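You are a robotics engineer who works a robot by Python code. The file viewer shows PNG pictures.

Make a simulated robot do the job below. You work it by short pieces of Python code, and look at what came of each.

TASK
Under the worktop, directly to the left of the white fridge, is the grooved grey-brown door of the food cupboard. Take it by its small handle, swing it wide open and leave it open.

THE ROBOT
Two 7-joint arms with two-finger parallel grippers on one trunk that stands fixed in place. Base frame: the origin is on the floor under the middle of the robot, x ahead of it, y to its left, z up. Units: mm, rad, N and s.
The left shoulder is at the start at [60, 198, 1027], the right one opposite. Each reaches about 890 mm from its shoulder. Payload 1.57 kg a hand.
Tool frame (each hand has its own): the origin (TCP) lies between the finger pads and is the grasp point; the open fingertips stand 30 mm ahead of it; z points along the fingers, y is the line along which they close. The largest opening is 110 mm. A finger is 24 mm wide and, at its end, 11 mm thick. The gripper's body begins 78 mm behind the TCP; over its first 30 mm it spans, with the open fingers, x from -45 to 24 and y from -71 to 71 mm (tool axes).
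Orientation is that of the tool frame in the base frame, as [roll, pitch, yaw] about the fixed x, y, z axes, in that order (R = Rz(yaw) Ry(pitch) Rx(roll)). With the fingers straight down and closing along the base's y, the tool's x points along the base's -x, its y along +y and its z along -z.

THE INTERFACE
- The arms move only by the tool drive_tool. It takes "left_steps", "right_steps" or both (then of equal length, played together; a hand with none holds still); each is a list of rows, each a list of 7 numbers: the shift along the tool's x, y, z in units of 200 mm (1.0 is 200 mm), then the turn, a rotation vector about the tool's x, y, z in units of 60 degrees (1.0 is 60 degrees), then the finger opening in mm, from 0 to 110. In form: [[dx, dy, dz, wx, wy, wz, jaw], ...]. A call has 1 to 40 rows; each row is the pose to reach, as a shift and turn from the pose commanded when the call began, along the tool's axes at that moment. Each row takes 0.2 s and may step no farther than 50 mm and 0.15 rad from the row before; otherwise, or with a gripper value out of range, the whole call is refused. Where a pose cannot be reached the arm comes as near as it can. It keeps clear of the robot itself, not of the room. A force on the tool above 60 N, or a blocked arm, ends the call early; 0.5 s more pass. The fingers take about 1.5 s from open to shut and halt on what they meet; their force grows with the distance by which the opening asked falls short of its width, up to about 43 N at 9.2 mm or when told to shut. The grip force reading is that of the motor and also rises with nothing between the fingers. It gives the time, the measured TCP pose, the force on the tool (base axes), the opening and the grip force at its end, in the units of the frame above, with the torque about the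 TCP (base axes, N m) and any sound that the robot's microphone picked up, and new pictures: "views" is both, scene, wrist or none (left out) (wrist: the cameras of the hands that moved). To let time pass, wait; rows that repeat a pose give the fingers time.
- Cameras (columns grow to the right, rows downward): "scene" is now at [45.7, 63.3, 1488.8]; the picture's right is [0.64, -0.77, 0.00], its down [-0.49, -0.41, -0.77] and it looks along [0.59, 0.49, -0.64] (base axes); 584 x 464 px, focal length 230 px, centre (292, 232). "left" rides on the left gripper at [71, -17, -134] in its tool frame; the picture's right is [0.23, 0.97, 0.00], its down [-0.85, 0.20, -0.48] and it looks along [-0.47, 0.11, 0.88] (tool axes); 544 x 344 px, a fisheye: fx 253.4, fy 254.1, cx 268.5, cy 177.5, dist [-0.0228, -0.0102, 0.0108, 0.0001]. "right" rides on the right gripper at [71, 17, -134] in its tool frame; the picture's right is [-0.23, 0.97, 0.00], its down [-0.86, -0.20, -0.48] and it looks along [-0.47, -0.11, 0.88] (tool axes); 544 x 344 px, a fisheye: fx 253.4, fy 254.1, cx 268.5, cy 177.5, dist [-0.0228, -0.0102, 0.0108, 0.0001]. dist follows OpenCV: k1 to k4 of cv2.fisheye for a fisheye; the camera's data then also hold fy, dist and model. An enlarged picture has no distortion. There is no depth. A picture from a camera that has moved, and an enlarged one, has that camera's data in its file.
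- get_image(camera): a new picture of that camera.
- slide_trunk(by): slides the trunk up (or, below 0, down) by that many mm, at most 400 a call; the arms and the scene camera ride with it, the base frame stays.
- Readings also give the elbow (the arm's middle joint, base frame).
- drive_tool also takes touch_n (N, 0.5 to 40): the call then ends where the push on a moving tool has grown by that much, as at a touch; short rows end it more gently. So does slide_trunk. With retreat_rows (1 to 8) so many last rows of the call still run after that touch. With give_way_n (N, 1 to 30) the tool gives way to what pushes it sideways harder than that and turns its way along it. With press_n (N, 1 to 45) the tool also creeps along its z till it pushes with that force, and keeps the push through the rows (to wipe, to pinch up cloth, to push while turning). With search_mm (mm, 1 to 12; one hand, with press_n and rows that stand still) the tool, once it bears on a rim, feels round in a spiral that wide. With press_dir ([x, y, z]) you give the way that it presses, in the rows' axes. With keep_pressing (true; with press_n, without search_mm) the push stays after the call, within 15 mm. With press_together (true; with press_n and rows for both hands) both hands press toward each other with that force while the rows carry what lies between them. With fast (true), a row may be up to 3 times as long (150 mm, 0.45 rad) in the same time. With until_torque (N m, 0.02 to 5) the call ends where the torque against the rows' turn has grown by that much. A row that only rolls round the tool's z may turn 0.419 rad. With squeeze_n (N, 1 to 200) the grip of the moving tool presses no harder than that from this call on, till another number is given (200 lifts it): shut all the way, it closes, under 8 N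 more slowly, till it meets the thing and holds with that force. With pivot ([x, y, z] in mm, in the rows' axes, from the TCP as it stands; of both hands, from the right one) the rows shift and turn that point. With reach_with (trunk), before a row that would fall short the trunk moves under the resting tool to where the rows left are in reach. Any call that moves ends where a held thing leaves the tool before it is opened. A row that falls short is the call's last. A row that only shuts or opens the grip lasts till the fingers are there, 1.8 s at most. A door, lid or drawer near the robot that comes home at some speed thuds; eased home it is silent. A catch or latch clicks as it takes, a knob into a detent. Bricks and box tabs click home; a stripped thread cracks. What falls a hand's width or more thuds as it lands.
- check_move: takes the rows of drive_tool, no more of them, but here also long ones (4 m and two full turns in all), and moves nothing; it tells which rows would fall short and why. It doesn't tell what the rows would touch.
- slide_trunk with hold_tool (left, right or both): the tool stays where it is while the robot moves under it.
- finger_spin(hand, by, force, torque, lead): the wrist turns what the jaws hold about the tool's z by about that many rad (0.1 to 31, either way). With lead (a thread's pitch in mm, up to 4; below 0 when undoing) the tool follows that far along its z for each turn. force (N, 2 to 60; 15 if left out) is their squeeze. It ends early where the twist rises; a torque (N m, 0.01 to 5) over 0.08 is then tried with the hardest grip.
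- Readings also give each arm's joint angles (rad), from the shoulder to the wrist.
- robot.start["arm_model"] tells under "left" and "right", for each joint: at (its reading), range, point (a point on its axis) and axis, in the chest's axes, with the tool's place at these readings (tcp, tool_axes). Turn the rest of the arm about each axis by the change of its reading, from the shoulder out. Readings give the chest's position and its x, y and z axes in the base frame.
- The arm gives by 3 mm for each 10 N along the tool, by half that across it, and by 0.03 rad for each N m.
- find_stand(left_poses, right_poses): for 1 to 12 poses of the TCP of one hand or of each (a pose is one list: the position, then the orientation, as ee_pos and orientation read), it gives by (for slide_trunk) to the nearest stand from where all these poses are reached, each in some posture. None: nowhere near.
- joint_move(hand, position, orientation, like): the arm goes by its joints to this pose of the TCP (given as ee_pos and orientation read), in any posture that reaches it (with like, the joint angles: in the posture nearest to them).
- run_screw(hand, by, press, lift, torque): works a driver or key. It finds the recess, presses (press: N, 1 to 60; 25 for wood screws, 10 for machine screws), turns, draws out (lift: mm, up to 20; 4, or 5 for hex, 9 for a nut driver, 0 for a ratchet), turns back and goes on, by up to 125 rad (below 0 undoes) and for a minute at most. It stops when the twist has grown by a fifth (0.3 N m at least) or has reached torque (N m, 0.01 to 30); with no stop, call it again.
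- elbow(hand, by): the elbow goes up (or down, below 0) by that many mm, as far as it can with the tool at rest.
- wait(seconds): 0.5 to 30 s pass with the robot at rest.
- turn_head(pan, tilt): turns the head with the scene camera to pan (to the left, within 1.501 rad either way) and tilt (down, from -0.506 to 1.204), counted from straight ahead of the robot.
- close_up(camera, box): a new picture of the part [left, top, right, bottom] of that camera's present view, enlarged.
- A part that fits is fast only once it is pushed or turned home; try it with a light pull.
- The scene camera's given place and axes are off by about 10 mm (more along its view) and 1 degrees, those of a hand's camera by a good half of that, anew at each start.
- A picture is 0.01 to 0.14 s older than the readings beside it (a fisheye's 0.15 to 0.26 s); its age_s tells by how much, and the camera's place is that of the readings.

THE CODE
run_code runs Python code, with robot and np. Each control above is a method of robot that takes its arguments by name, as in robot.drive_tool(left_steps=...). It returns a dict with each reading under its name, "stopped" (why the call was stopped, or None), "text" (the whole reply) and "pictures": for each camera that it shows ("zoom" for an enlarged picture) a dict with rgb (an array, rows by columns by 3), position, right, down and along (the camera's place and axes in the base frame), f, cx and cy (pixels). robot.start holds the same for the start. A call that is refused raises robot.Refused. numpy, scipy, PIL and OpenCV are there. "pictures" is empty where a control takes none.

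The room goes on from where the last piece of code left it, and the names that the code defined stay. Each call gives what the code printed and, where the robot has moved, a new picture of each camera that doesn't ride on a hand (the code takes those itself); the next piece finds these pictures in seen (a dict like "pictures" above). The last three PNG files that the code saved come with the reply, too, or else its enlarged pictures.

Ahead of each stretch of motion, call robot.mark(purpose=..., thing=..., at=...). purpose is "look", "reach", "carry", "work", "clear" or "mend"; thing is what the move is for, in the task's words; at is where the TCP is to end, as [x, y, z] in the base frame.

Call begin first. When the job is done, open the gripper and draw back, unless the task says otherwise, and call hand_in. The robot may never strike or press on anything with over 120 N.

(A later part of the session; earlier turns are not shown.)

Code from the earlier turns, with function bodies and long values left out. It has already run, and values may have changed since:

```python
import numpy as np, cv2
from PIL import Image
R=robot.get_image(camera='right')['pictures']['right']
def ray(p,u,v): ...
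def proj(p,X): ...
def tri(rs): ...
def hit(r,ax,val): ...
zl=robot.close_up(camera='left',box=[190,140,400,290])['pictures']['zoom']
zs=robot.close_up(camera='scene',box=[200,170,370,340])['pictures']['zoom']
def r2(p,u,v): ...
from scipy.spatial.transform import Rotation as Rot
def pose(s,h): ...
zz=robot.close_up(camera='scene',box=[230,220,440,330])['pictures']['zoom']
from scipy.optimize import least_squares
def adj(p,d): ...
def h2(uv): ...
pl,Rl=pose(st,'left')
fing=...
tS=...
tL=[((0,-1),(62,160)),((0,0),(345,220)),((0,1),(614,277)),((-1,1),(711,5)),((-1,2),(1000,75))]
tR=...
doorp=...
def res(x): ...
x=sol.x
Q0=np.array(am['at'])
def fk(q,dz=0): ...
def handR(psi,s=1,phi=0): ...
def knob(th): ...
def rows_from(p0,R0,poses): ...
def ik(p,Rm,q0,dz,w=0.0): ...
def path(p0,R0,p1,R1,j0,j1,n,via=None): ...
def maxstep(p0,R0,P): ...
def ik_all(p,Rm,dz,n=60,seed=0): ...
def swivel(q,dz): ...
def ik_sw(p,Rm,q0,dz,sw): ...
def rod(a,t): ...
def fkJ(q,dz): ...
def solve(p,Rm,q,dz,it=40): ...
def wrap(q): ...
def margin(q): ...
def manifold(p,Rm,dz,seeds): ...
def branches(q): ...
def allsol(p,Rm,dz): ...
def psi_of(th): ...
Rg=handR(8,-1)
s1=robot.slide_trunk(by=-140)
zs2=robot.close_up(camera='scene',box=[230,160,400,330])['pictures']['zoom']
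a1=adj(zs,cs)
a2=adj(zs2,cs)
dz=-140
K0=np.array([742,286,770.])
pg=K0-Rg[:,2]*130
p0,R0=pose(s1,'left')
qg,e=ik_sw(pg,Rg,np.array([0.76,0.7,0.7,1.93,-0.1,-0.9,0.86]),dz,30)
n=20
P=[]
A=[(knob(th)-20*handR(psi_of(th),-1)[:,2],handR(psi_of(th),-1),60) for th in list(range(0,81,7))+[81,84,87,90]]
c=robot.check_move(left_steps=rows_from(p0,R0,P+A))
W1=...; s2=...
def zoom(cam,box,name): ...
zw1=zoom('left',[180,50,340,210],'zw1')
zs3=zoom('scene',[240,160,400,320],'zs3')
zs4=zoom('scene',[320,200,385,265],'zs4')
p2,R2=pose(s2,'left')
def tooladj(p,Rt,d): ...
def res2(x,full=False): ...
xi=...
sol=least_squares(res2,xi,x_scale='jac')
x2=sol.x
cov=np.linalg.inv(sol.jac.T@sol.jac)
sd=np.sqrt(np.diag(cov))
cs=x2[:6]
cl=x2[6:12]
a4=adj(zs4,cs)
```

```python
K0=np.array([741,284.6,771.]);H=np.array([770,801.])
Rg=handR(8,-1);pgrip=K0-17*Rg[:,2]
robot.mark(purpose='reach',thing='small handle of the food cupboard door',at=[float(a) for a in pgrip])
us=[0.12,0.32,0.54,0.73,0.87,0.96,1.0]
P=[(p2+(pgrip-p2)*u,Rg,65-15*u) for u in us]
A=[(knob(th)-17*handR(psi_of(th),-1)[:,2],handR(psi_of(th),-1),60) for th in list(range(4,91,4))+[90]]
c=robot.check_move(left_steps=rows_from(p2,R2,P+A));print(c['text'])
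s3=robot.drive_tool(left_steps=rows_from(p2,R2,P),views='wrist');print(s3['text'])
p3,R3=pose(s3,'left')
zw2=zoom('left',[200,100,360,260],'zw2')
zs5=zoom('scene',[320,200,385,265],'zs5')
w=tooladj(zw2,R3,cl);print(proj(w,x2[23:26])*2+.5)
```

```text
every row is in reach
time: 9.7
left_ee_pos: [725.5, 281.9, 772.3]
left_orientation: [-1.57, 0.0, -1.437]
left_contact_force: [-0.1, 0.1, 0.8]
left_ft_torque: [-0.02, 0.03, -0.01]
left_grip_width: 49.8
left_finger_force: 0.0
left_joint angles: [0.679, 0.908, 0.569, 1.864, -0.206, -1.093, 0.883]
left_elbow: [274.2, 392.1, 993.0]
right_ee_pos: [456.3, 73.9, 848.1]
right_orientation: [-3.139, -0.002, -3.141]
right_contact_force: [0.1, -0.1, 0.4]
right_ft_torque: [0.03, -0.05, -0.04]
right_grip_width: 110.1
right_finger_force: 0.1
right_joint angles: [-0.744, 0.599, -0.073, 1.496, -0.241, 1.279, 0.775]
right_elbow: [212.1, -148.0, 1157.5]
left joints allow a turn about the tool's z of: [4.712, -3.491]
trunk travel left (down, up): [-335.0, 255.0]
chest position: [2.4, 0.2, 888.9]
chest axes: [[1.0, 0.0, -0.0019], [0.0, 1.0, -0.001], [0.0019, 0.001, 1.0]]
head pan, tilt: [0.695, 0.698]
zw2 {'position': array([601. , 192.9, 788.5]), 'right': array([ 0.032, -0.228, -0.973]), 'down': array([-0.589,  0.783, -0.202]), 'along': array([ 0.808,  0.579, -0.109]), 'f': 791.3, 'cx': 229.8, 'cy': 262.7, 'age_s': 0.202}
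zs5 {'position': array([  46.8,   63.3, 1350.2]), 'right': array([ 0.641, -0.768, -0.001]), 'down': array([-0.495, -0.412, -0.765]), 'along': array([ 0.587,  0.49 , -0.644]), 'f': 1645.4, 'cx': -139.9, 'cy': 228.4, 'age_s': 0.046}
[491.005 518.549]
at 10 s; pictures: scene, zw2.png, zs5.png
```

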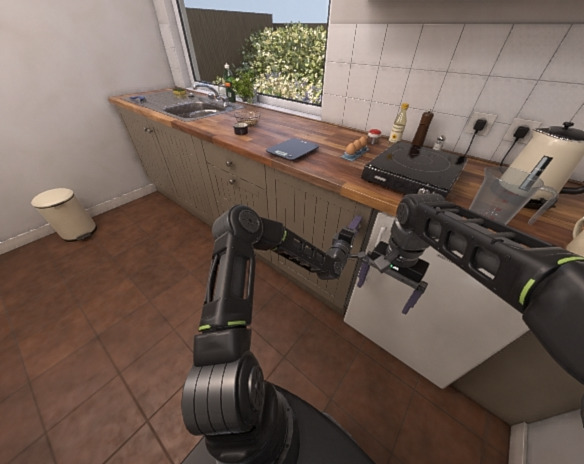

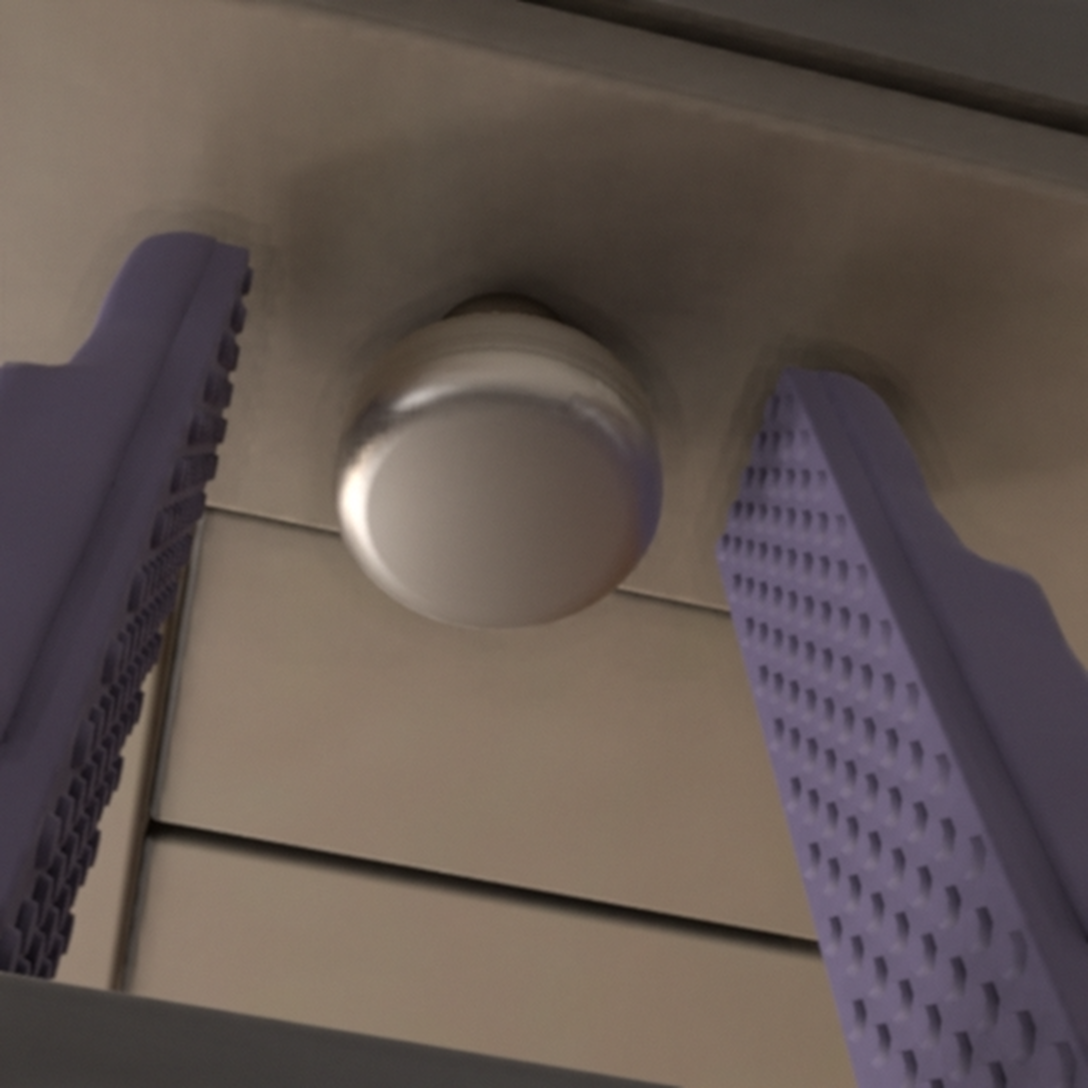

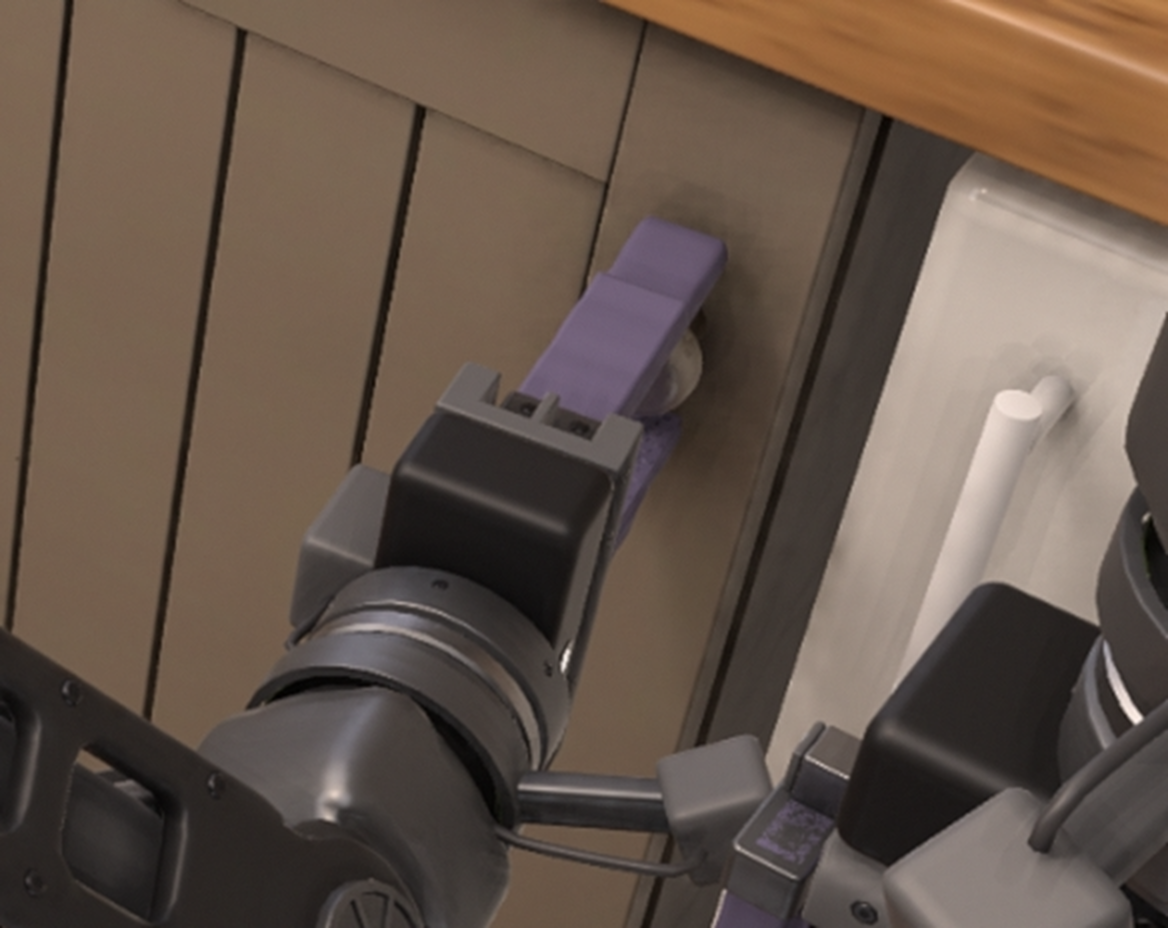

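```python
robot.mark(purpose='reach',thing='small handle of the food cupboard door',at=[725.5,282,771])
s4=robot.drive_tool(left_steps=[[0,1.3/200,0,0,0,0,0]],squeeze_n=35,views='none');print(s4['text'])
p4,R4=pose(s4,'left')
zw3=zoom('left',[200,100,360,260],'zw3')
```

```text
time: 10.3
left_ee_pos: [725.1, 281.3, 769.3]
left_orientation: [-1.57, -0.001, -1.437]
left_contact_force: [0.4, 0.5, 1.2]
left_ft_torque: [0.08, -0.22, 0.01]
left_grip_width: 31.6
left_finger_force: 13.9
left_joint angles: [0.679, 0.909, 0.569, 1.864, -0.206, -1.094, 0.885]
left_elbow: [276.2, 399.4, 990.7]
right_ee_pos: [456.2, 73.9, 848.2]
right_orientation: [-3.139, -0.002, -3.141]
right_contact_force: [0.4, 0.1, 0.2]
right_ft_torque: [0.0, -0.02, 0.0]
right_grip_width: 110.1
right_finger_force: 0.0
right_joint angles: [-0.744, 0.599, -0.073, 1.496, -0.241, 1.279, 0.775]
right_elbow: [212.1, -148.0, 1157.5]
left joints allow a turn about the tool's z of: [4.712, -3.491]
trunk travel left (down, up): [-335.0, 255.0]
chest position: [2.3, 0.2, 889.0]
chest axes: [[1.0, 0.0, -0.0018], [0.0, 1.0, -0.001], [0.0018, 0.001, 1.0]]
head pan, tilt: [0.695, 0.698]
zw3 {'position': array([601.2, 192.7, 787. ]), 'right': array([ 0.032, -0.228, -0.973]), 'down': array([-0.587,  0.784, -0.203]), 'along': array([ 0.809,  0.577, -0.109]), 'f': 791.3, 'cx': 229.8, 'cy': 262.7, 'age_s': 0.201}
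at 10 s; pictures: scene, zw3.png
```

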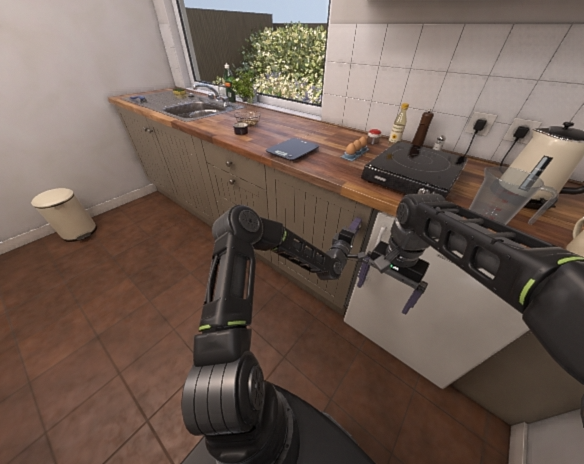

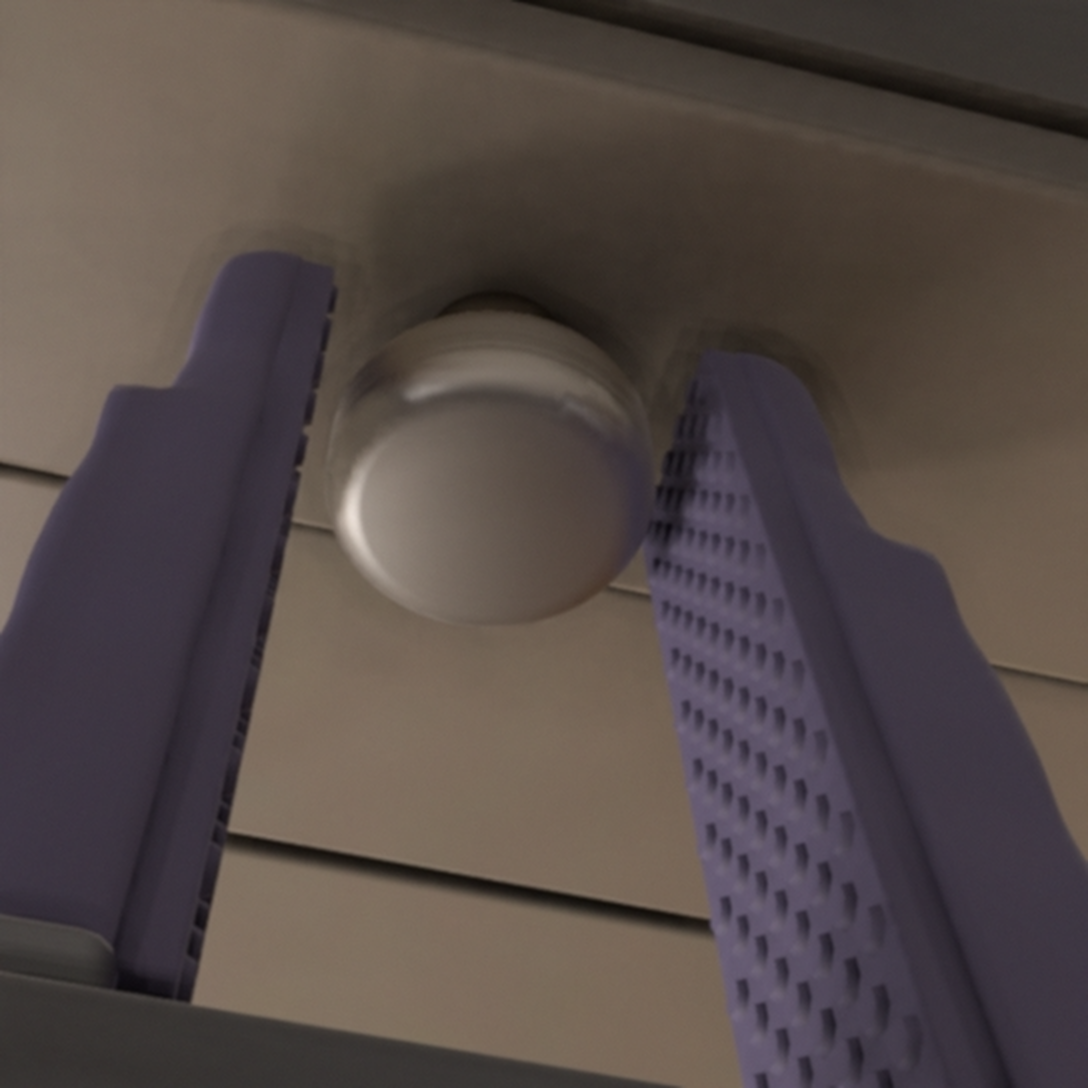

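```python
kt=np.array([0,0,16.]);K0=p4+R4@kt;print(K0)
def yaw_of(Rm): return np.degrees(np.arctan2(Rm[1,2],Rm[0,2]))
def Rz(a): return Rot.from_euler('z',a,degrees=True).as_matrix()
psi4=yaw_of(R4)
def arc_pose(th,psi):
    Rm=Rz(psi-psi4)@R4;return (knob(th)-Rm@kt,Rm,0)
ths=[0,0.3,1,2.2,4,6.5,9.5,12.5,15.5,18.5,21.3,23.5,25]
P=[arc_pose(t,psi4-t*0.92) for t in ths]
print(maxstep(p4,R4,P))
robot.mark(purpose='work',thing='food cupboard door, by its small handle',at=[float(a) for a in arc_pose(90,5)[0]])
s5=robot.drive_tool(left_steps=rows_from(p4,R4,P),give_way_n=8,views='wrist');print(s5['text'])
p5,R5=pose(s5,'left')
print('planned',P[-1][0],yaw_of(P[-1][1]),'got',p5,yaw_of(R5),'knob',p5+R5@kt,'r',np.linalg.norm((p5+R5@kt)[:2]-H),np.linalg.norm(K0[:2]-H))
zw4=zoom('left',[200,100,360,260],'zw4')
```

```text
[740.957 283.434 769.313]
(np.float64(27.31294808604724), 0.04817108735504354)
time: 13.5
left_ee_pos: [509.7, 346.6, 769.7]
left_orientation: [-1.57, -0.008, -1.834]
left_contact_force: [-0.9, -1.7, 1.4]
left_ft_torque: [-0.32, -0.06, 0.03]
left_grip_width: 31.5
left_finger_force: 33.7
left_joint angles: [1.227, 0.485, 0.405, 2.327, -1.213, -1.168, 1.506]
left_elbow: [133.5, 435.1, 1075.9]
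right_ee_pos: [455.8, 74.5, 848.7]
right_orientation: [-3.139, -0.002, -3.141]
right_contact_force: [0.1, 0.2, 0.8]
right_ft_torque: [0.01, 0.02, 0.01]
right_grip_width: 110.1
right_finger_force: 0.0
right_joint angles: [-0.742, 0.6, -0.073, 1.494, -0.239, 1.279, 0.773]
right_elbow: [212.1, -148.0, 1157.5]
left joints allow a turn about the tool's z of: [4.538, -1.571]
trunk travel left (down, up): [-335.0, 255.0]
chest position: [1.7, 0.3, 888.9]
chest axes: [[1.0, -0.0001, -0.0012], [0.0001, 1.0, -0.0012], [0.0012, 0.0012, 1.0]]
head pan, tilt: [0.695, 0.698]
planned [509.515 348.431 769.3  ] -15.333989534132794 got [509.7 346.6 769.7] -15.080094621493574 knob [525.149 342.437 769.713] r 519.8382089288232 518.379856471732
zw4 {'position': array([361.9, 313.6, 789.1]), 'right': array([-0.061, -0.227, -0.972]), 'down': array([-0.238,  0.949, -0.206]), 'along': array([ 0.97 ,  0.219, -0.112]), 'f': 791.3, 'cx': 229.8, 'cy': 262.7, 'age_s': 0.194}
at 13 s; pictures: scene, zw4.png
```

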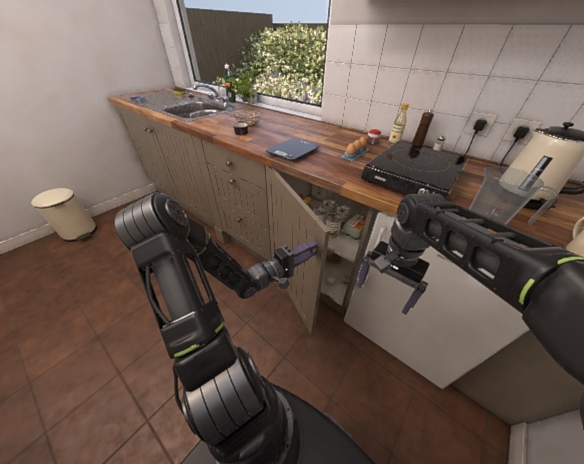

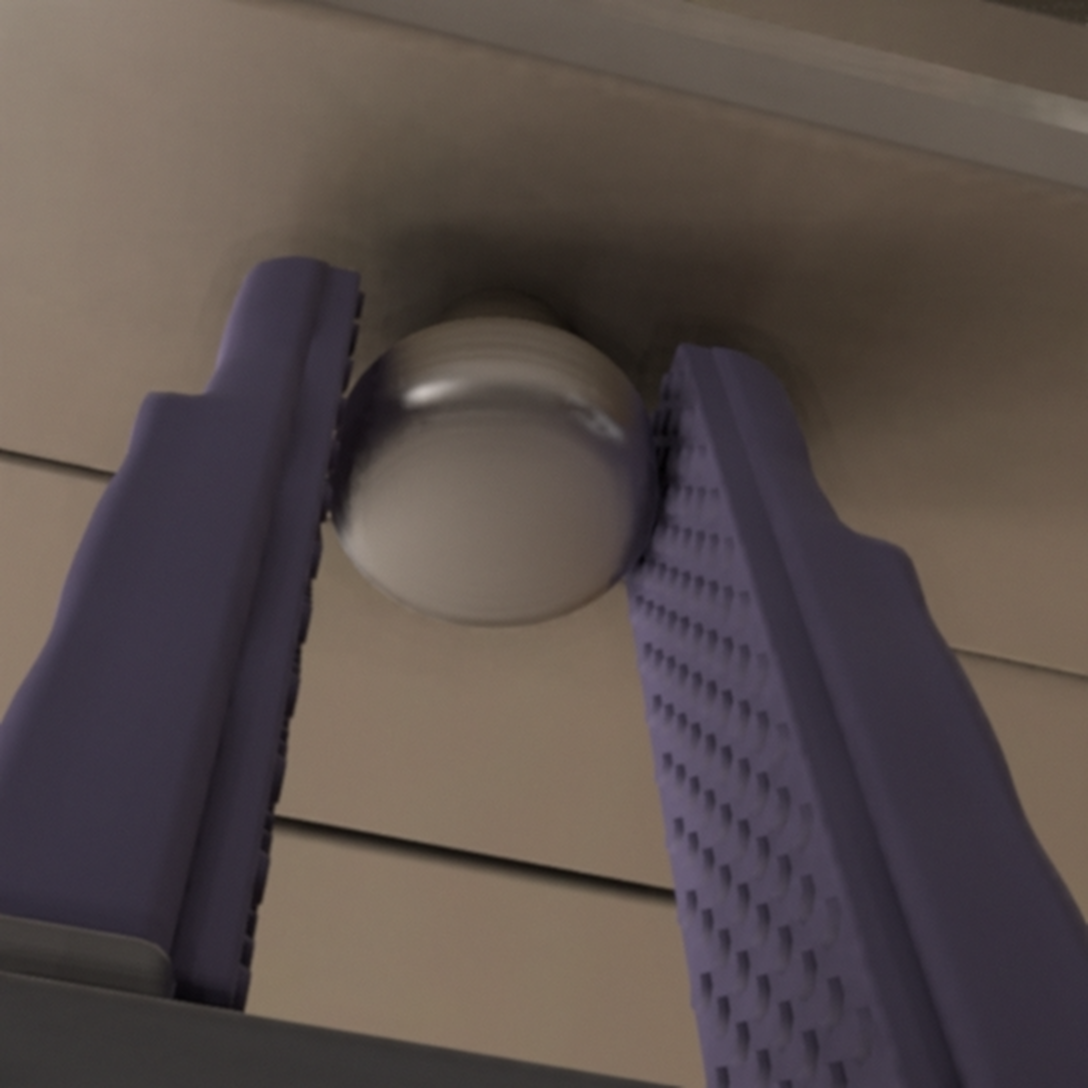

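```python
H=np.array([766.5,801.])
def th_of(k):
    a=np.arctan2(*(K0[:2]-H)[::-1]);b=np.arctan2(*(k[:2]-H)[::-1]);return np.degrees((a-b+np.pi)%(2*np.pi)-np.pi)
th5=th_of(p5+R5@kt);print(th5,np.linalg.norm((p5+R5@kt)[:2]-H),np.linalg.norm(K0[:2]-H))
def psi_of(th): return np.interp(th,[25,38,50,62,70,90],[-15.1,-19,-17,-10.5,-6,5])
def seg(p,Rm,ths):
    k=p+Rm@kt;t0=th_of(k);off=k-knob(t0);ps=yaw_of(Rm);out=[]
    for t in ths:
        Rn=Rz(psi_of(t)-psi_of(t0))@Rm;out.append((knob(t)+off-Rn@kt,Rn,0))
    return out
ths=[26,28,30.5,33.5,36.5,39.5,42.5,45.5,48.5,51.5,54.5,57.5,60,62]
rest=[65,68,71,74,77,80,82,84,86,88,89,90]
c=robot.check_move(left_steps=rows_from(p5,R5,seg(p5,R5,ths+rest)));print(c['text'])
if 'every row' in c['text']:
    P=seg(p5,R5,ths)
    s6=robot.drive_tool(left_steps=rows_from(p5,R5,P),give_way_n=8,views='wrist');print(s6['text'])
    p6,R6=pose(s6,'left')
    print('planned',P[-1][0],yaw_of(P[-1][1]),'got',p6,yaw_of(R6),'knob',p6+R6@kt,'r',np.linalg.norm((p6+R6@kt)[:2]-H),th_of(p6+R6@kt))
    zw5=zoom('left',[200,100,360,260],'zw5')
```

```text
24.93337560308308 518.1988580578991 518.195546643894
every row is in reach
time: 16.7
left_ee_pos: [279.8, 585.1, 770.0]
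left_orientation: [-1.579, -0.005, -1.758]
left_contact_force: [-2.2, -1.6, -6.7]
left_ft_torque: [-0.03, 0.14, -0.04]
left_grip_width: 31.5
left_finger_force: 33.7
left_joint angles: [2.117, 0.595, 0.62, 1.848, -1.991, -1.429, 2.073]
left_elbow: [-23.0, 451.2, 1051.4]
right_ee_pos: [455.5, 74.8, 849.0]
right_orientation: [-3.139, -0.002, -3.141]
right_contact_force: [0.0, -0.4, -0.7]
right_ft_torque: [-0.01, 0.01, -0.04]
right_grip_width: 110.1
right_finger_force: 0.1
right_joint angles: [-0.74, 0.599, -0.073, 1.496, -0.239, 1.279, 0.771]
right_elbow: [212.0, -153.4, 1153.6]
left joints allow a turn about the tool's z of: [5.061, -0.873]
trunk travel left (down, up): [-335.0, 255.0]
chest position: [2.9, 2.0, 887.2]
chest axes: [[1.0, 0.0, -0.0006], [0.0, 1.0, -0.0022], [0.0006, 0.0022, 1.0]]
head pan, tilt: [0.696, 0.698]
planned [281.79  583.478 769.7  ] -10.480094621493576 got [279.8 585.1 770. ] -10.72833060618454 knob [295.52  582.122 769.869] r 519.3554384453195 62.24894127379579
zw5 {'position': array([135.5, 540.1, 789. ]), 'right': array([-0.05 , -0.225, -0.973]), 'down': array([-0.313,  0.929, -0.199]), 'along': array([ 0.948,  0.295, -0.117]), 'f': 791.3, 'cx': 229.8, 'cy': 262.7, 'age_s': 0.171}
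at 17 s; pictures: scene, zw5.png
```

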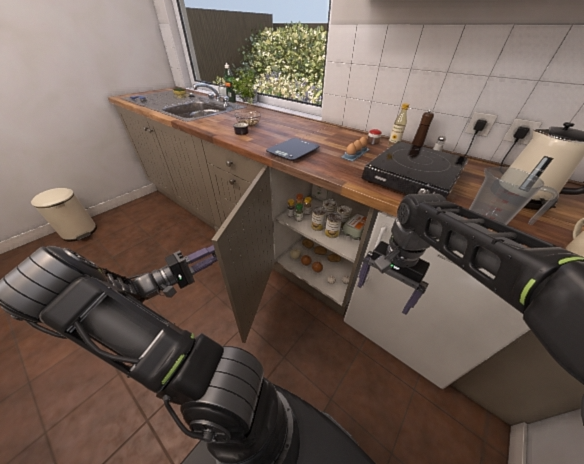

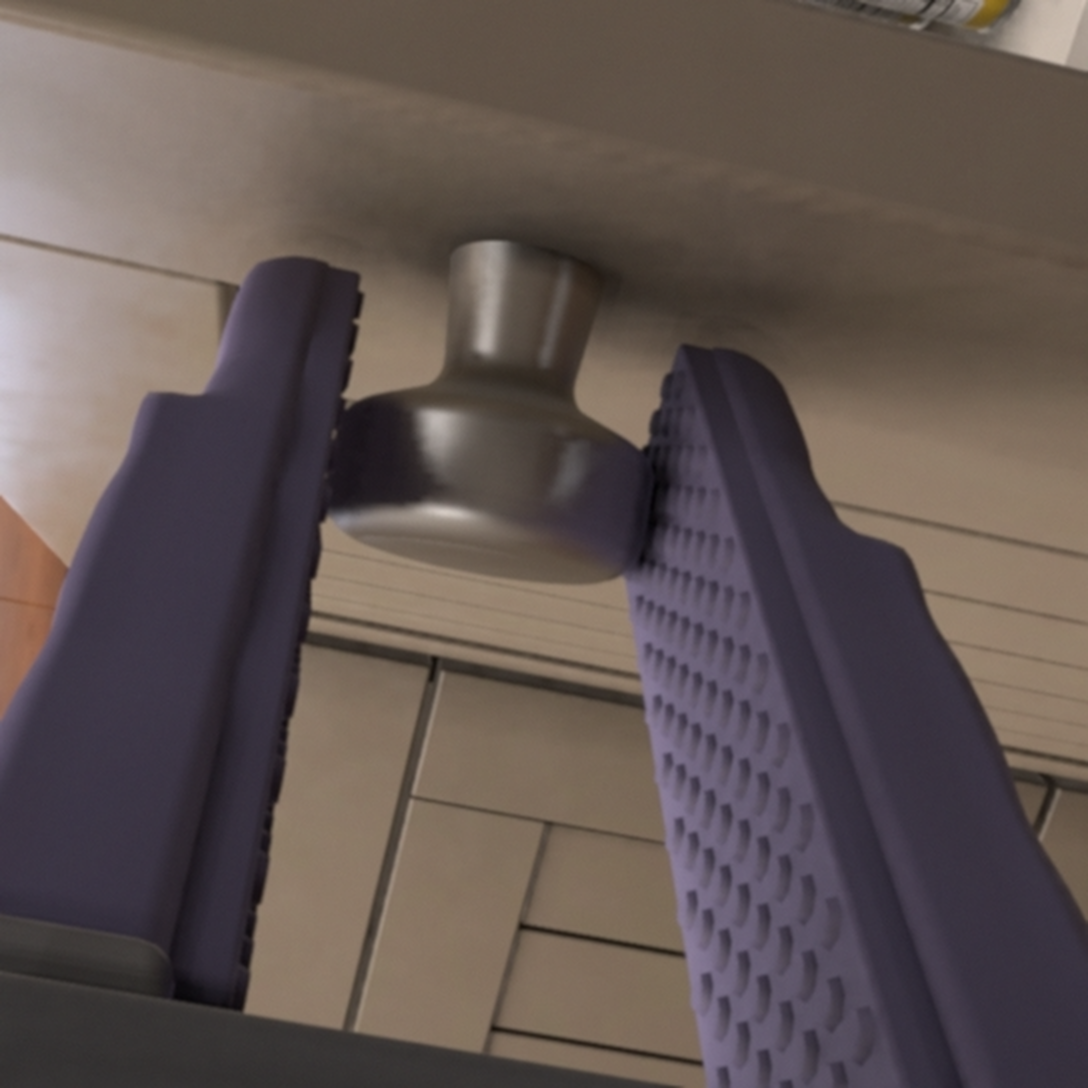

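```python
th6=th_of(p6+R6@kt)
for aend in (95,98,101):
  for tend in (90,92,94):
    def psi_of(th): return np.interp(th,[th6,72,82,tend],[yaw_of(R6),-2,4,aend-tend])
    ths=[63,65,67.5,70,73,76,79,81,82,84,86,88,89,tend]
    P=seg(p6,R6,ths)
    pe,Re,_=P[-1]
    c=robot.check_move(left_steps=rows_from(p6,R6,P));print(aend,tend,pe,c['text'])
```

```text
95 90 [231.944 824.66  770.   ] every row is in reach
95 92 [233.112 843.264 770.   ] every row is in reach
95 94 [234.928 861.816 770.   ] left hand would fall short: row 14 (row 14: joint 5, 6 at its end (1 is at the shoulder); short by 24.0 mm and 0.017 rad; no clear posture reaches the last pose from here; it does with the tool turned by [0.0, 0.367, 0.367] rad about the base axes; with reach_with the robot looks for a place from which the rows are in reach)
98 90 [232.039 823.827 770.   ] every row is in reach
98 92 [233.177 842.429 770.   ] every row is in reach
98 94 [234.965 860.979 770.   ] left hand would fall short: row 14 (row 14: joint 5, 6 at its end (1 is at the shoulder); short by 10.0 mm and 0.0 rad; the last pose is in reach with the trunk moved by -100.0 mm; with reach_with the robot looks for a place from which the rows are in reach)
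101 90 [232.177 823.001 770.   ] every row is in reach
101 92 [233.287 841.599 770.   ] every row is in reach
101 94 [235.045 860.146 770.   ] every row is in reach
at 17 s; pictures: scene
```

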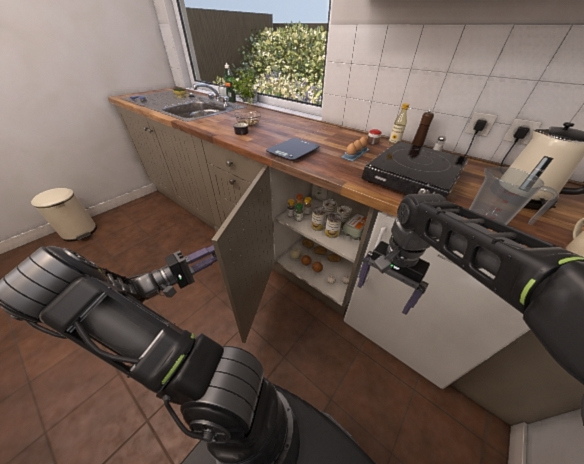

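```python
def psi_of(th): return np.interp(th,[th6,72,83,91],[yaw_of(R6),-2,4,7])
ths=[63,65,67.5,70.5,73.5,76.5,79,81.3,83,84];last=[85,86,87,88,89,90,91]
P=seg(p6,R6,ths+last);pe,Re,_=P[-1]
def retreat(pe,Re):
    out=[]
    for d,dps,j in [((0,0),0,50),((-8,0),0.5,60),((-28,0),2.5,70),((-55,-1),5,78),((-82,-8),8,80),((-105,-25),11,80),((-122,-48),13,80),((-130,-68),14,80)]:
        out.append((pe+np.r_[d,0],Rz(dps)@Re,j))
    return out
c=robot.check_move(left_steps=rows_from(p6,R6,P+retreat(pe,Re)));print(c['text'])
if 'every row' in c['text']:
    P=seg(p6,R6,ths)
    s7=robot.drive_tool(left_steps=rows_from(p6,R6,P),give_way_n=8,views='none');print(s7['text'])
    p7,R7=pose(s7,'left');k7=p7+R7@kt
    print('planned',P[-1][0],yaw_of(P[-1][1]),'got',p7,yaw_of(R7),'r',np.linalg.norm(k7[:2]-H),th_of(k7))
    if s7['stopped'] is None and np.linalg.norm(s7['left_contact_force'])<12 and np.linalg.norm(p7-P[-1][0])<6 and s7['left_grip_width']>29:
        P=seg(p7,R7,last)
        s8=robot.drive_tool(left_steps=rows_from(p7,R7,P),give_way_n=8,touch_n=12,views='none');print(s8['text'])
        p8,R8=pose(s8,'left');k8=p8+R8@kt
        print('planned',P[-1][0],yaw_of(P[-1][1]),'got',p8,yaw_of(R8),'r',np.linalg.norm(k8[:2]-H),th_of(k8))
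    zw6=zoom('left',[200,100,360,260],'zw6')
```

```text
left hand would fall short: row 25 (row 25: joint 1, 6 at its end (1 is at the shoulder); short by 12.0 mm and 0.0 rad; another posture of the arm reaches the last pose; with reach_with the robot looks for a place from which the rows are in reach)
at 17 s; pictures: scene
```

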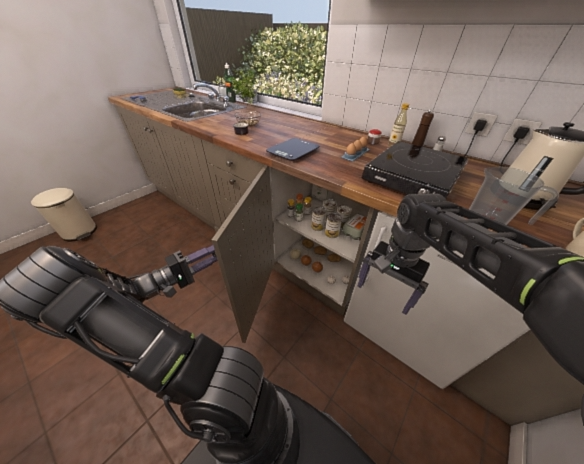

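```python
def retreat(pe,Re):
    out=[]
    for d,dps,j in [((0,0),0,50),((-8,0),0.5,60),((-28,0),3,70),((-55,0),7,78),((-82,-3),12,80),((-106,-10),17,80),((-124,-18),21,80),((-133,-23),23,80)]:
        out.append((pe+np.r_[d,0],Rz(dps)@Re,j))
    return out
P=seg(p6,R6,ths+last);pe,Re,_=P[-1]
c=robot.check_move(left_steps=rows_from(p6,R6,P+retreat(pe,Re)));print(c['text'])
if 'every row' in c['text']:
    P=seg(p6,R6,ths)
    s7=robot.drive_tool(left_steps=rows_from(p6,R6,P),give_way_n=8,views='none');print(s7['text'])
    p7,R7=pose(s7,'left');k7=p7+R7@kt
    print('planned',P[-1][0],yaw_of(P[-1][1]),'got',p7,yaw_of(R7),'r',np.linalg.norm(k7[:2]-H),th_of(k7))
    if s7['stopped'] is None and np.linalg.norm(s7['left_contact_force'])<12 and np.linalg.norm(p7-P[-1][0])<6 and s7['left_grip_width']>29:
        P=seg(p7,R7,last)
        s8=robot.drive_tool(left_steps=rows_from(p7,R7,P),give_way_n=8,touch_n=12,views='none');print(s8['text'])
        p8,R8=pose(s8,'left');k8=p8+R8@kt
        print('planned',P[-1][0],yaw_of(P[-1][1]),'got',p8,yaw_of(R8),'r',np.linalg.norm(k8[:2]-H),th_of(k8))
    zw6=zoom('left',[200,100,360,260],'zw6')
```

```text
every row is in reach
time: 19.1
left_ee_pos: [234.8, 770.9, 768.8]
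left_orientation: [-1.574, -0.011, -1.495]
left_contact_force: [3.6, 0.9, -2.7]
left_ft_torque: [-0.12, 0.19, -0.03]
left_grip_width: 31.5
left_finger_force: 33.9
left_joint angles: [1.998, 0.85, 0.52, 1.223, -1.895, -1.419, 2.395]
left_elbow: [-26.8, 481.3, 976.7]
right_ee_pos: [455.6, 74.6, 848.9]
right_orientation: [-3.139, -0.002, -3.141]
right_contact_force: [0.4, 0.8, -0.6]
right_ft_torque: [-0.02, 0.01, 0.0]
right_grip_width: 110.1
right_finger_force: 0.0
right_joint angles: [-0.74, 0.599, -0.073, 1.497, -0.239, 1.279, 0.771]
right_elbow: [212.0, -153.4, 1153.6]
left joints allow a turn about the tool's z of: [5.411, -0.524]
trunk travel left (down, up): [-335.0, 255.0]
chest position: [3.1, 2.2, 887.2]
chest axes: [[1.0, -0.0001, -0.0009], [0.0001, 1.0, -0.0024], [0.0009, 0.0024, 1.0]]
head pan, tilt: [0.696, 0.698]
planned [232.095 770.593 770.   ] 4.375 got [234.8 770.9 768.8] 4.340790535264399 r 516.554437879578 83.96860456285823
time: 22.0
left_ee_pos: [235.3, 833.1, 769.1]
left_orientation: [-1.571, -0.013, -1.452]
left_contact_force: [4.0, -0.2, -3.0]
left_ft_torque: [-0.14, 0.14, -0.24]
left_grip_width: 31.5
left_finger_force: 34.2
left_joint angles: [1.873, 1.021, 0.471, 0.824, -1.904, -1.428, 2.59]
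left_elbow: [-8.1, 498.6, 921.1]
right_ee_pos: [455.7, 74.8, 848.7]
right_orientation: [-3.139, -0.002, -3.141]
right_contact_force: [0.6, -0.6, 0.0]
right_ft_torque: [0.01, -0.04, -0.02]
right_grip_width: 110.1
right_finger_force: 0.1
right_joint angles: [-0.74, 0.599, -0.073, 1.496, -0.239, 1.279, 0.771]
right_elbow: [212.0, -153.4, 1153.6]
left joints allow a turn about the tool's z of: [5.76, -0.349]
trunk travel left (down, up): [-335.0, 255.0]
chest position: [3.2, 2.3, 887.2]
chest axes: [[1.0, 0.0, -0.001], [0.0, 1.0, -0.0025], [0.001, 0.0025, 1.0]]
head pan, tilt: [0.696, 0.698]
planned [235.216 833.72  768.8  ] 6.977563824192561 got [235.3 833.1 769.1] 6.806376446279683 r 516.4329458968608 90.9490689832801
zw6 {'position': array([110.8, 746.3, 789.1]), 'right': array([ 0.029, -0.237, -0.971]), 'down': array([-0.576,  0.79 , -0.21 ]), 'along': array([ 0.817,  0.565, -0.114]), 'f': 791.3, 'cx': 229.8, 'cy': 262.7, 'age_s': 0.18}
at 22 s; pictures: scene, zw6.png
```

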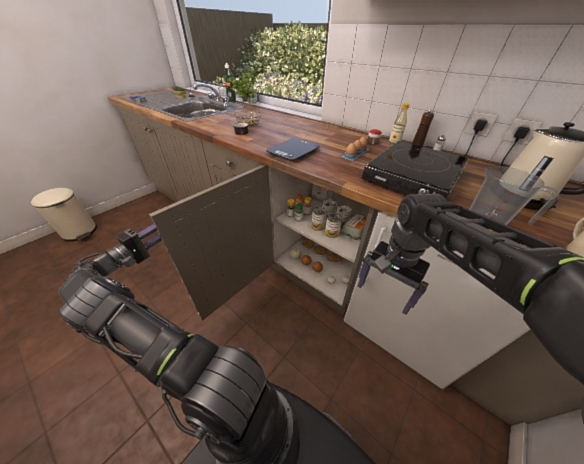

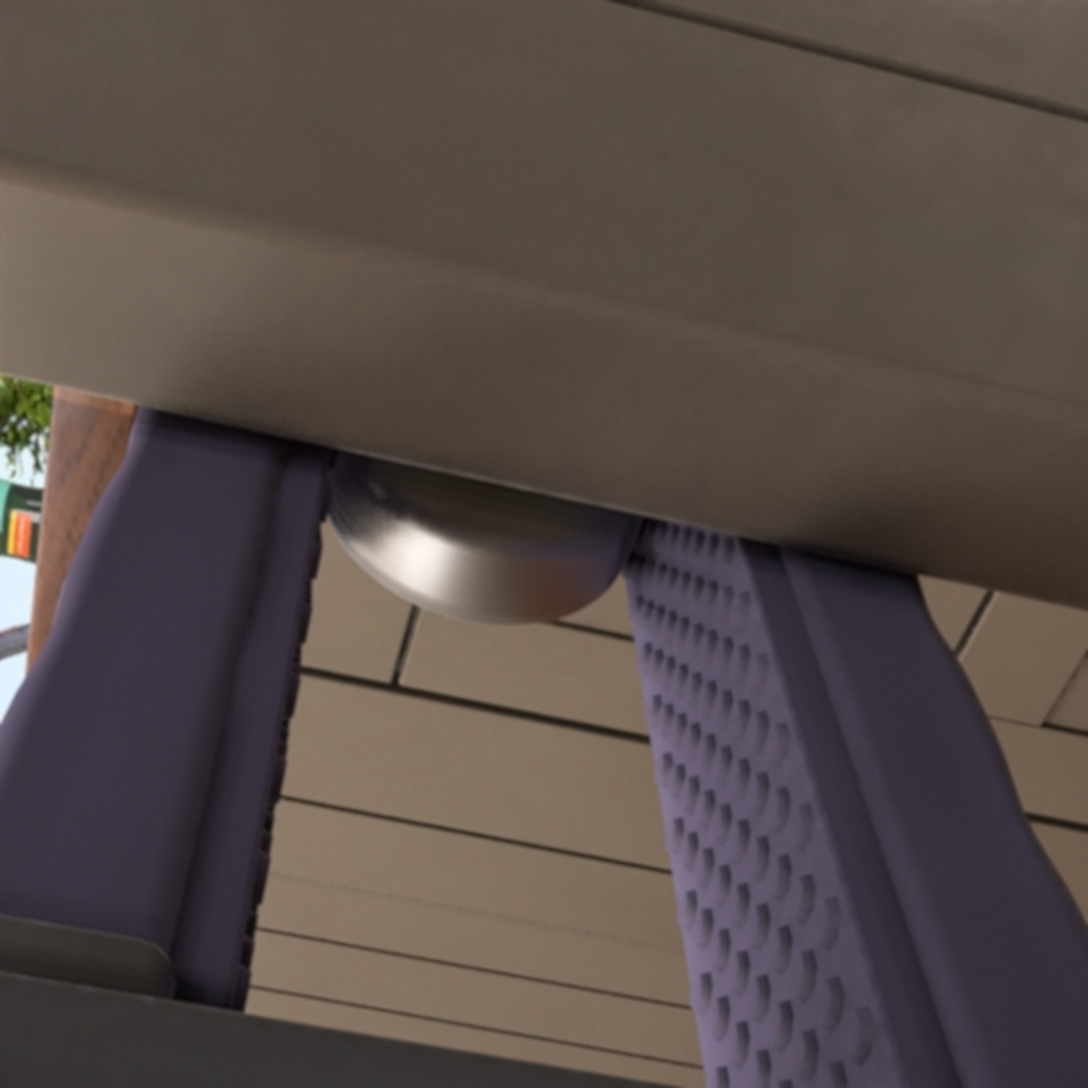

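```python
P=retreat(p8,R8)
print(maxstep(p8,R8,P))
c=robot.check_move(left_steps=rows_from(p8,R8,P));print(c['text'])
if 'every row' in c['text']:
    robot.mark(purpose='clear',thing='small handle of the food cupboard door',at=[float(a) for a in P[-1][0]])
    s9=robot.drive_tool(left_steps=rows_from(p8,R8,P),views='wrist');print(s9['text'])
    p9,R9=pose(s9,'left')
    W9=robot.get_image(camera='left')['pictures']['left']
    Image.fromarray(cv2.resize(W9['rgb'],None,fx=2,fy=2,interpolation=cv2.INTER_LANCZOS4)).save('w9.png')
    zs9=zoom('scene',[110,130,390,350],'zs9')
```

```text
(np.float64(27.16615541441225), 0.08726646259971653)
every row is in reach
time: 25.6
left_ee_pos: [97.6, 809.7, 771.7]
left_orientation: [-1.57, -0.009, -1.044]
left_contact_force: [0.4, 0.8, 0.2]
left_ft_torque: [0.0, 0.0, -0.02]
left_grip_width: 80.4
left_finger_force: 0.0
left_joint angles: [2.264, 0.77, 0.532, 1.447, -1.614, -1.302, 2.222]
left_elbow: [-76.6, 449.0, 1008.5]
right_ee_pos: [456.2, 74.4, 847.4]
right_orientation: [-3.139, 0.0, -3.141]
right_contact_force: [-1.0, 0.7, 0.3]
right_ft_torque: [-0.01, 0.03, -0.01]
right_grip_width: 110.1
right_finger_force: 0.1
right_joint angles: [-0.742, 0.6, -0.073, 1.494, -0.239, 1.279, 0.771]
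right_elbow: [213.8, -150.5, 1155.2]
left joints allow a turn about the tool's z of: [5.236, -0.698]
trunk travel left (down, up): [-336.0, 254.0]
chest position: [2.5, 1.8, 887.1]
chest axes: [[1.0, 0.0, -0.0002], [0.0, 1.0, -0.0019], [0.0002, 0.0019, 1.0]]
head pan, tilt: [0.695, 0.698]
zs9 {'position': array([  44.5,   64.4, 1350. ]), 'right': array([ 0.641, -0.768,  0.001]), 'down': array([-0.493, -0.413, -0.765]), 'along': array([ 0.588,  0.49 , -0.644]), 'f': 480.7, 'cx': 379.6, 'cy': 215.3, 'age_s': 0.037}
at 26 s; pictures: scene, w9.png, zs9.png
```

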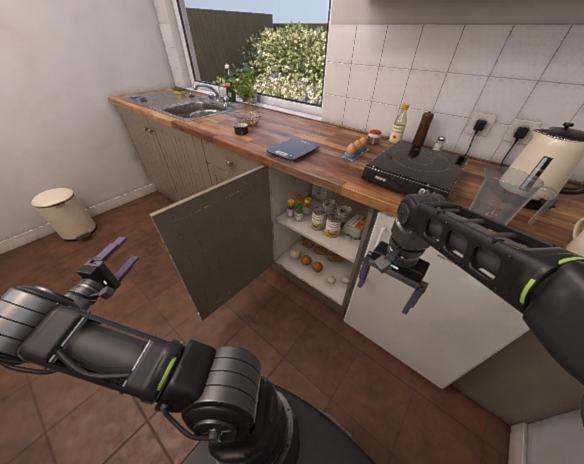

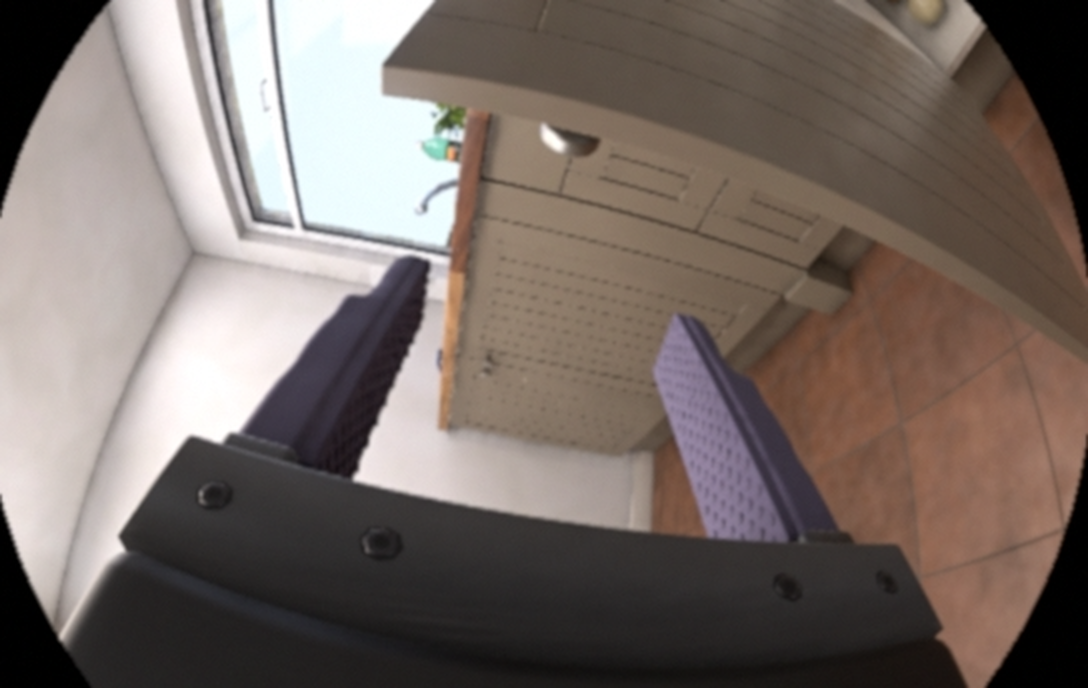

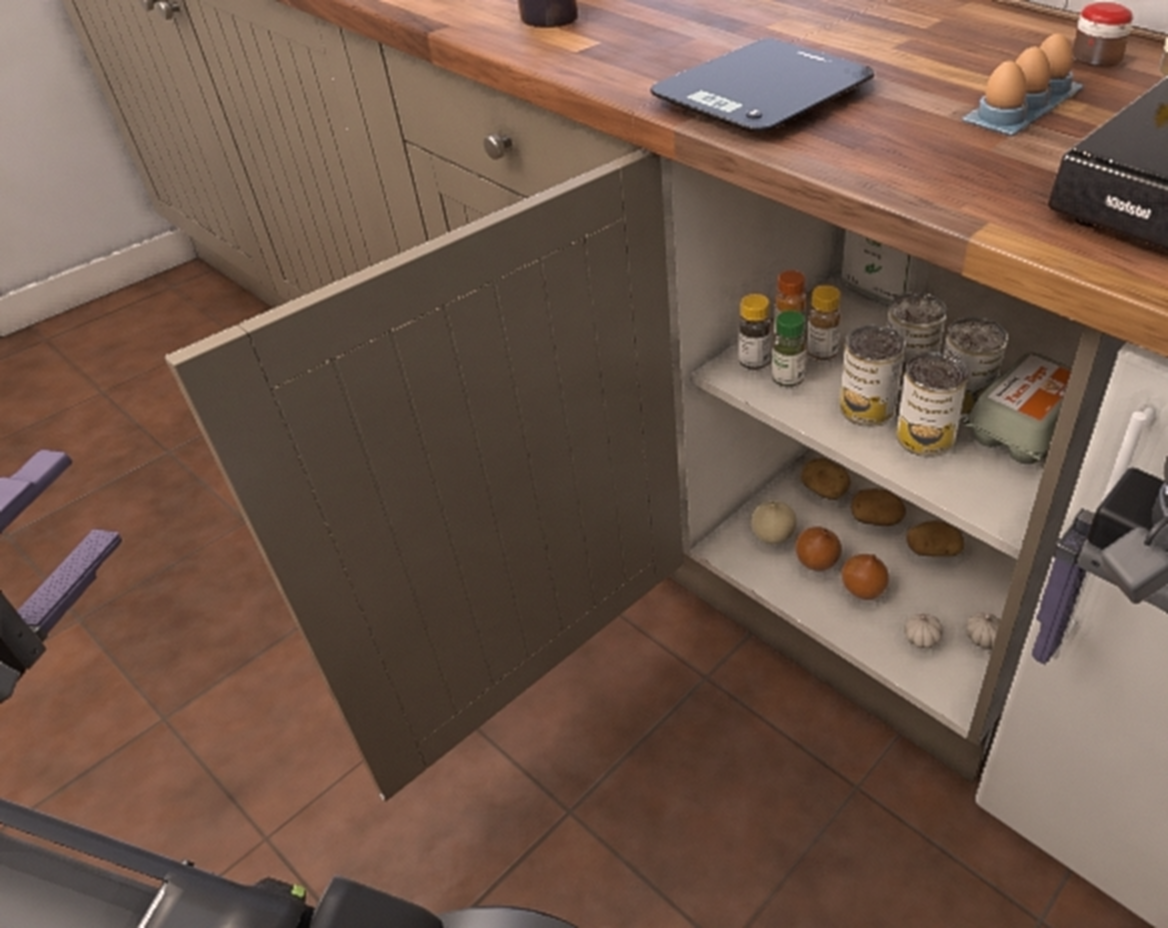

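```python
robot.wait(seconds=2)
zs10=zoom('scene',[110,130,390,350],'zs10')
a=adj(zs9,cs);c_=hit(r2(a,167,355),2,862.8);print('top outer corner',c_,'angle',np.degrees(np.arctan2(H[0]-c_[0],H[1]-c_[1])))
g=lambda z:cv2.cvtColor(z['rgb'],cv2.COLOR_RGB2GRAY).astype(np.float32)[150:230,60:160]
print('shift of door corner px',cv2.phaseCorrelate(g(zs9),g(zs10)))
```

```text
zs10 {'position': array([  44.5,   64.4, 1350. ]), 'right': array([ 0.641, -0.768,  0.001]), 'down': array([-0.493, -0.413, -0.765]), 'along': array([ 0.588,  0.49 , -0.644]), 'f': 480.7, 'cx': 379.6, 'cy': 215.3, 'age_s': 0.033}
top outer corner [222.073 815.705 862.8  ] angle 91.54716962684655
shift of door corner px ((-0.038830902097707565, 0.011615893712949799), 0.9750363557338715)
at 28 s; pictures: scene, zs10.png
```

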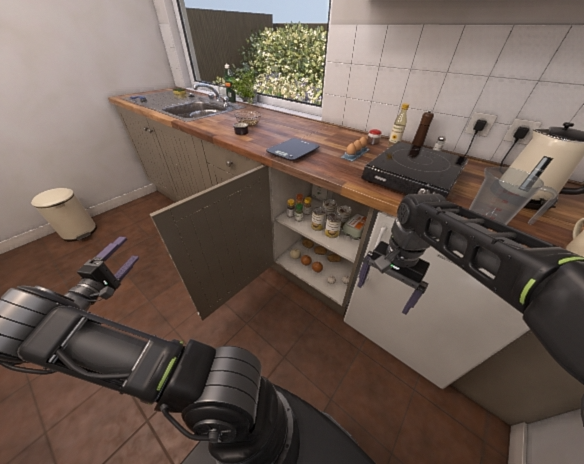

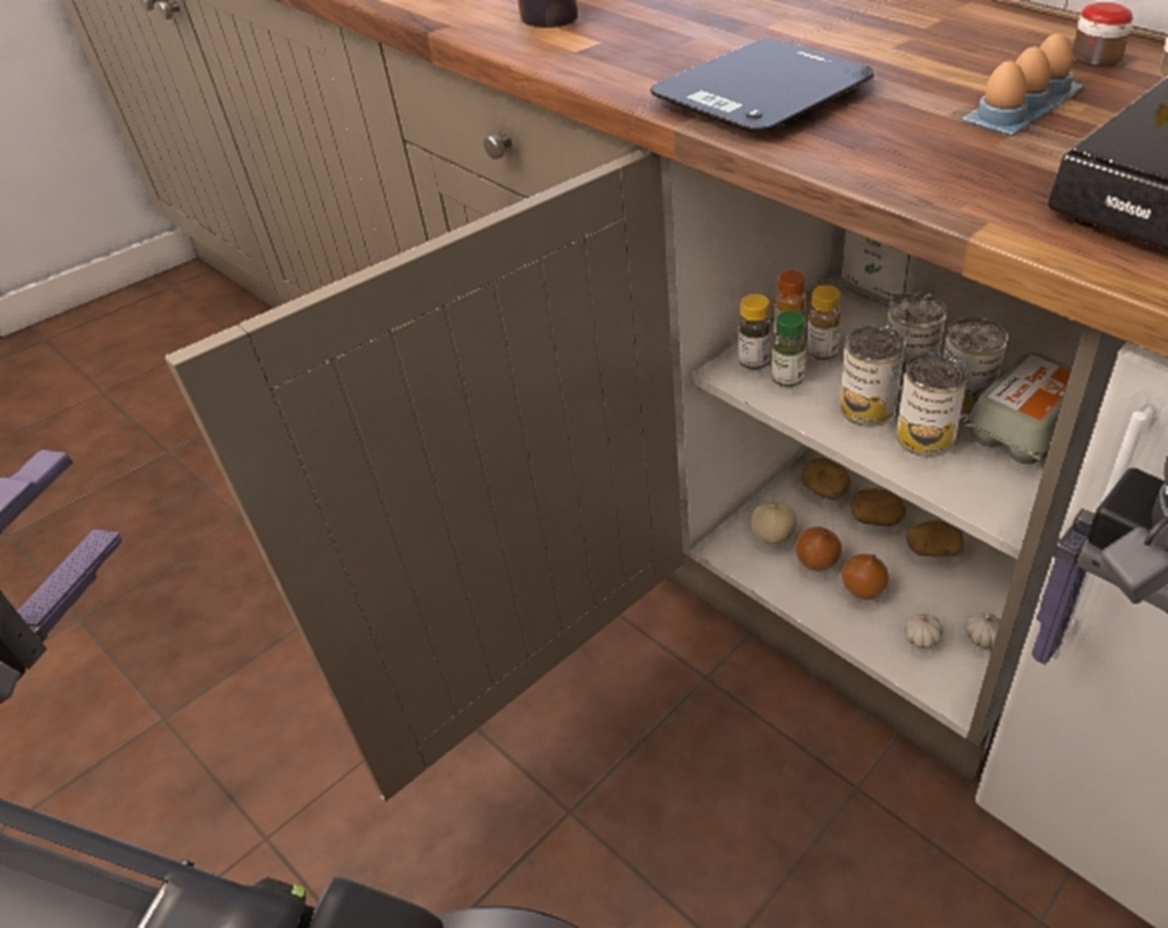

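Request:
hand_in()

```text
Handed in.
```

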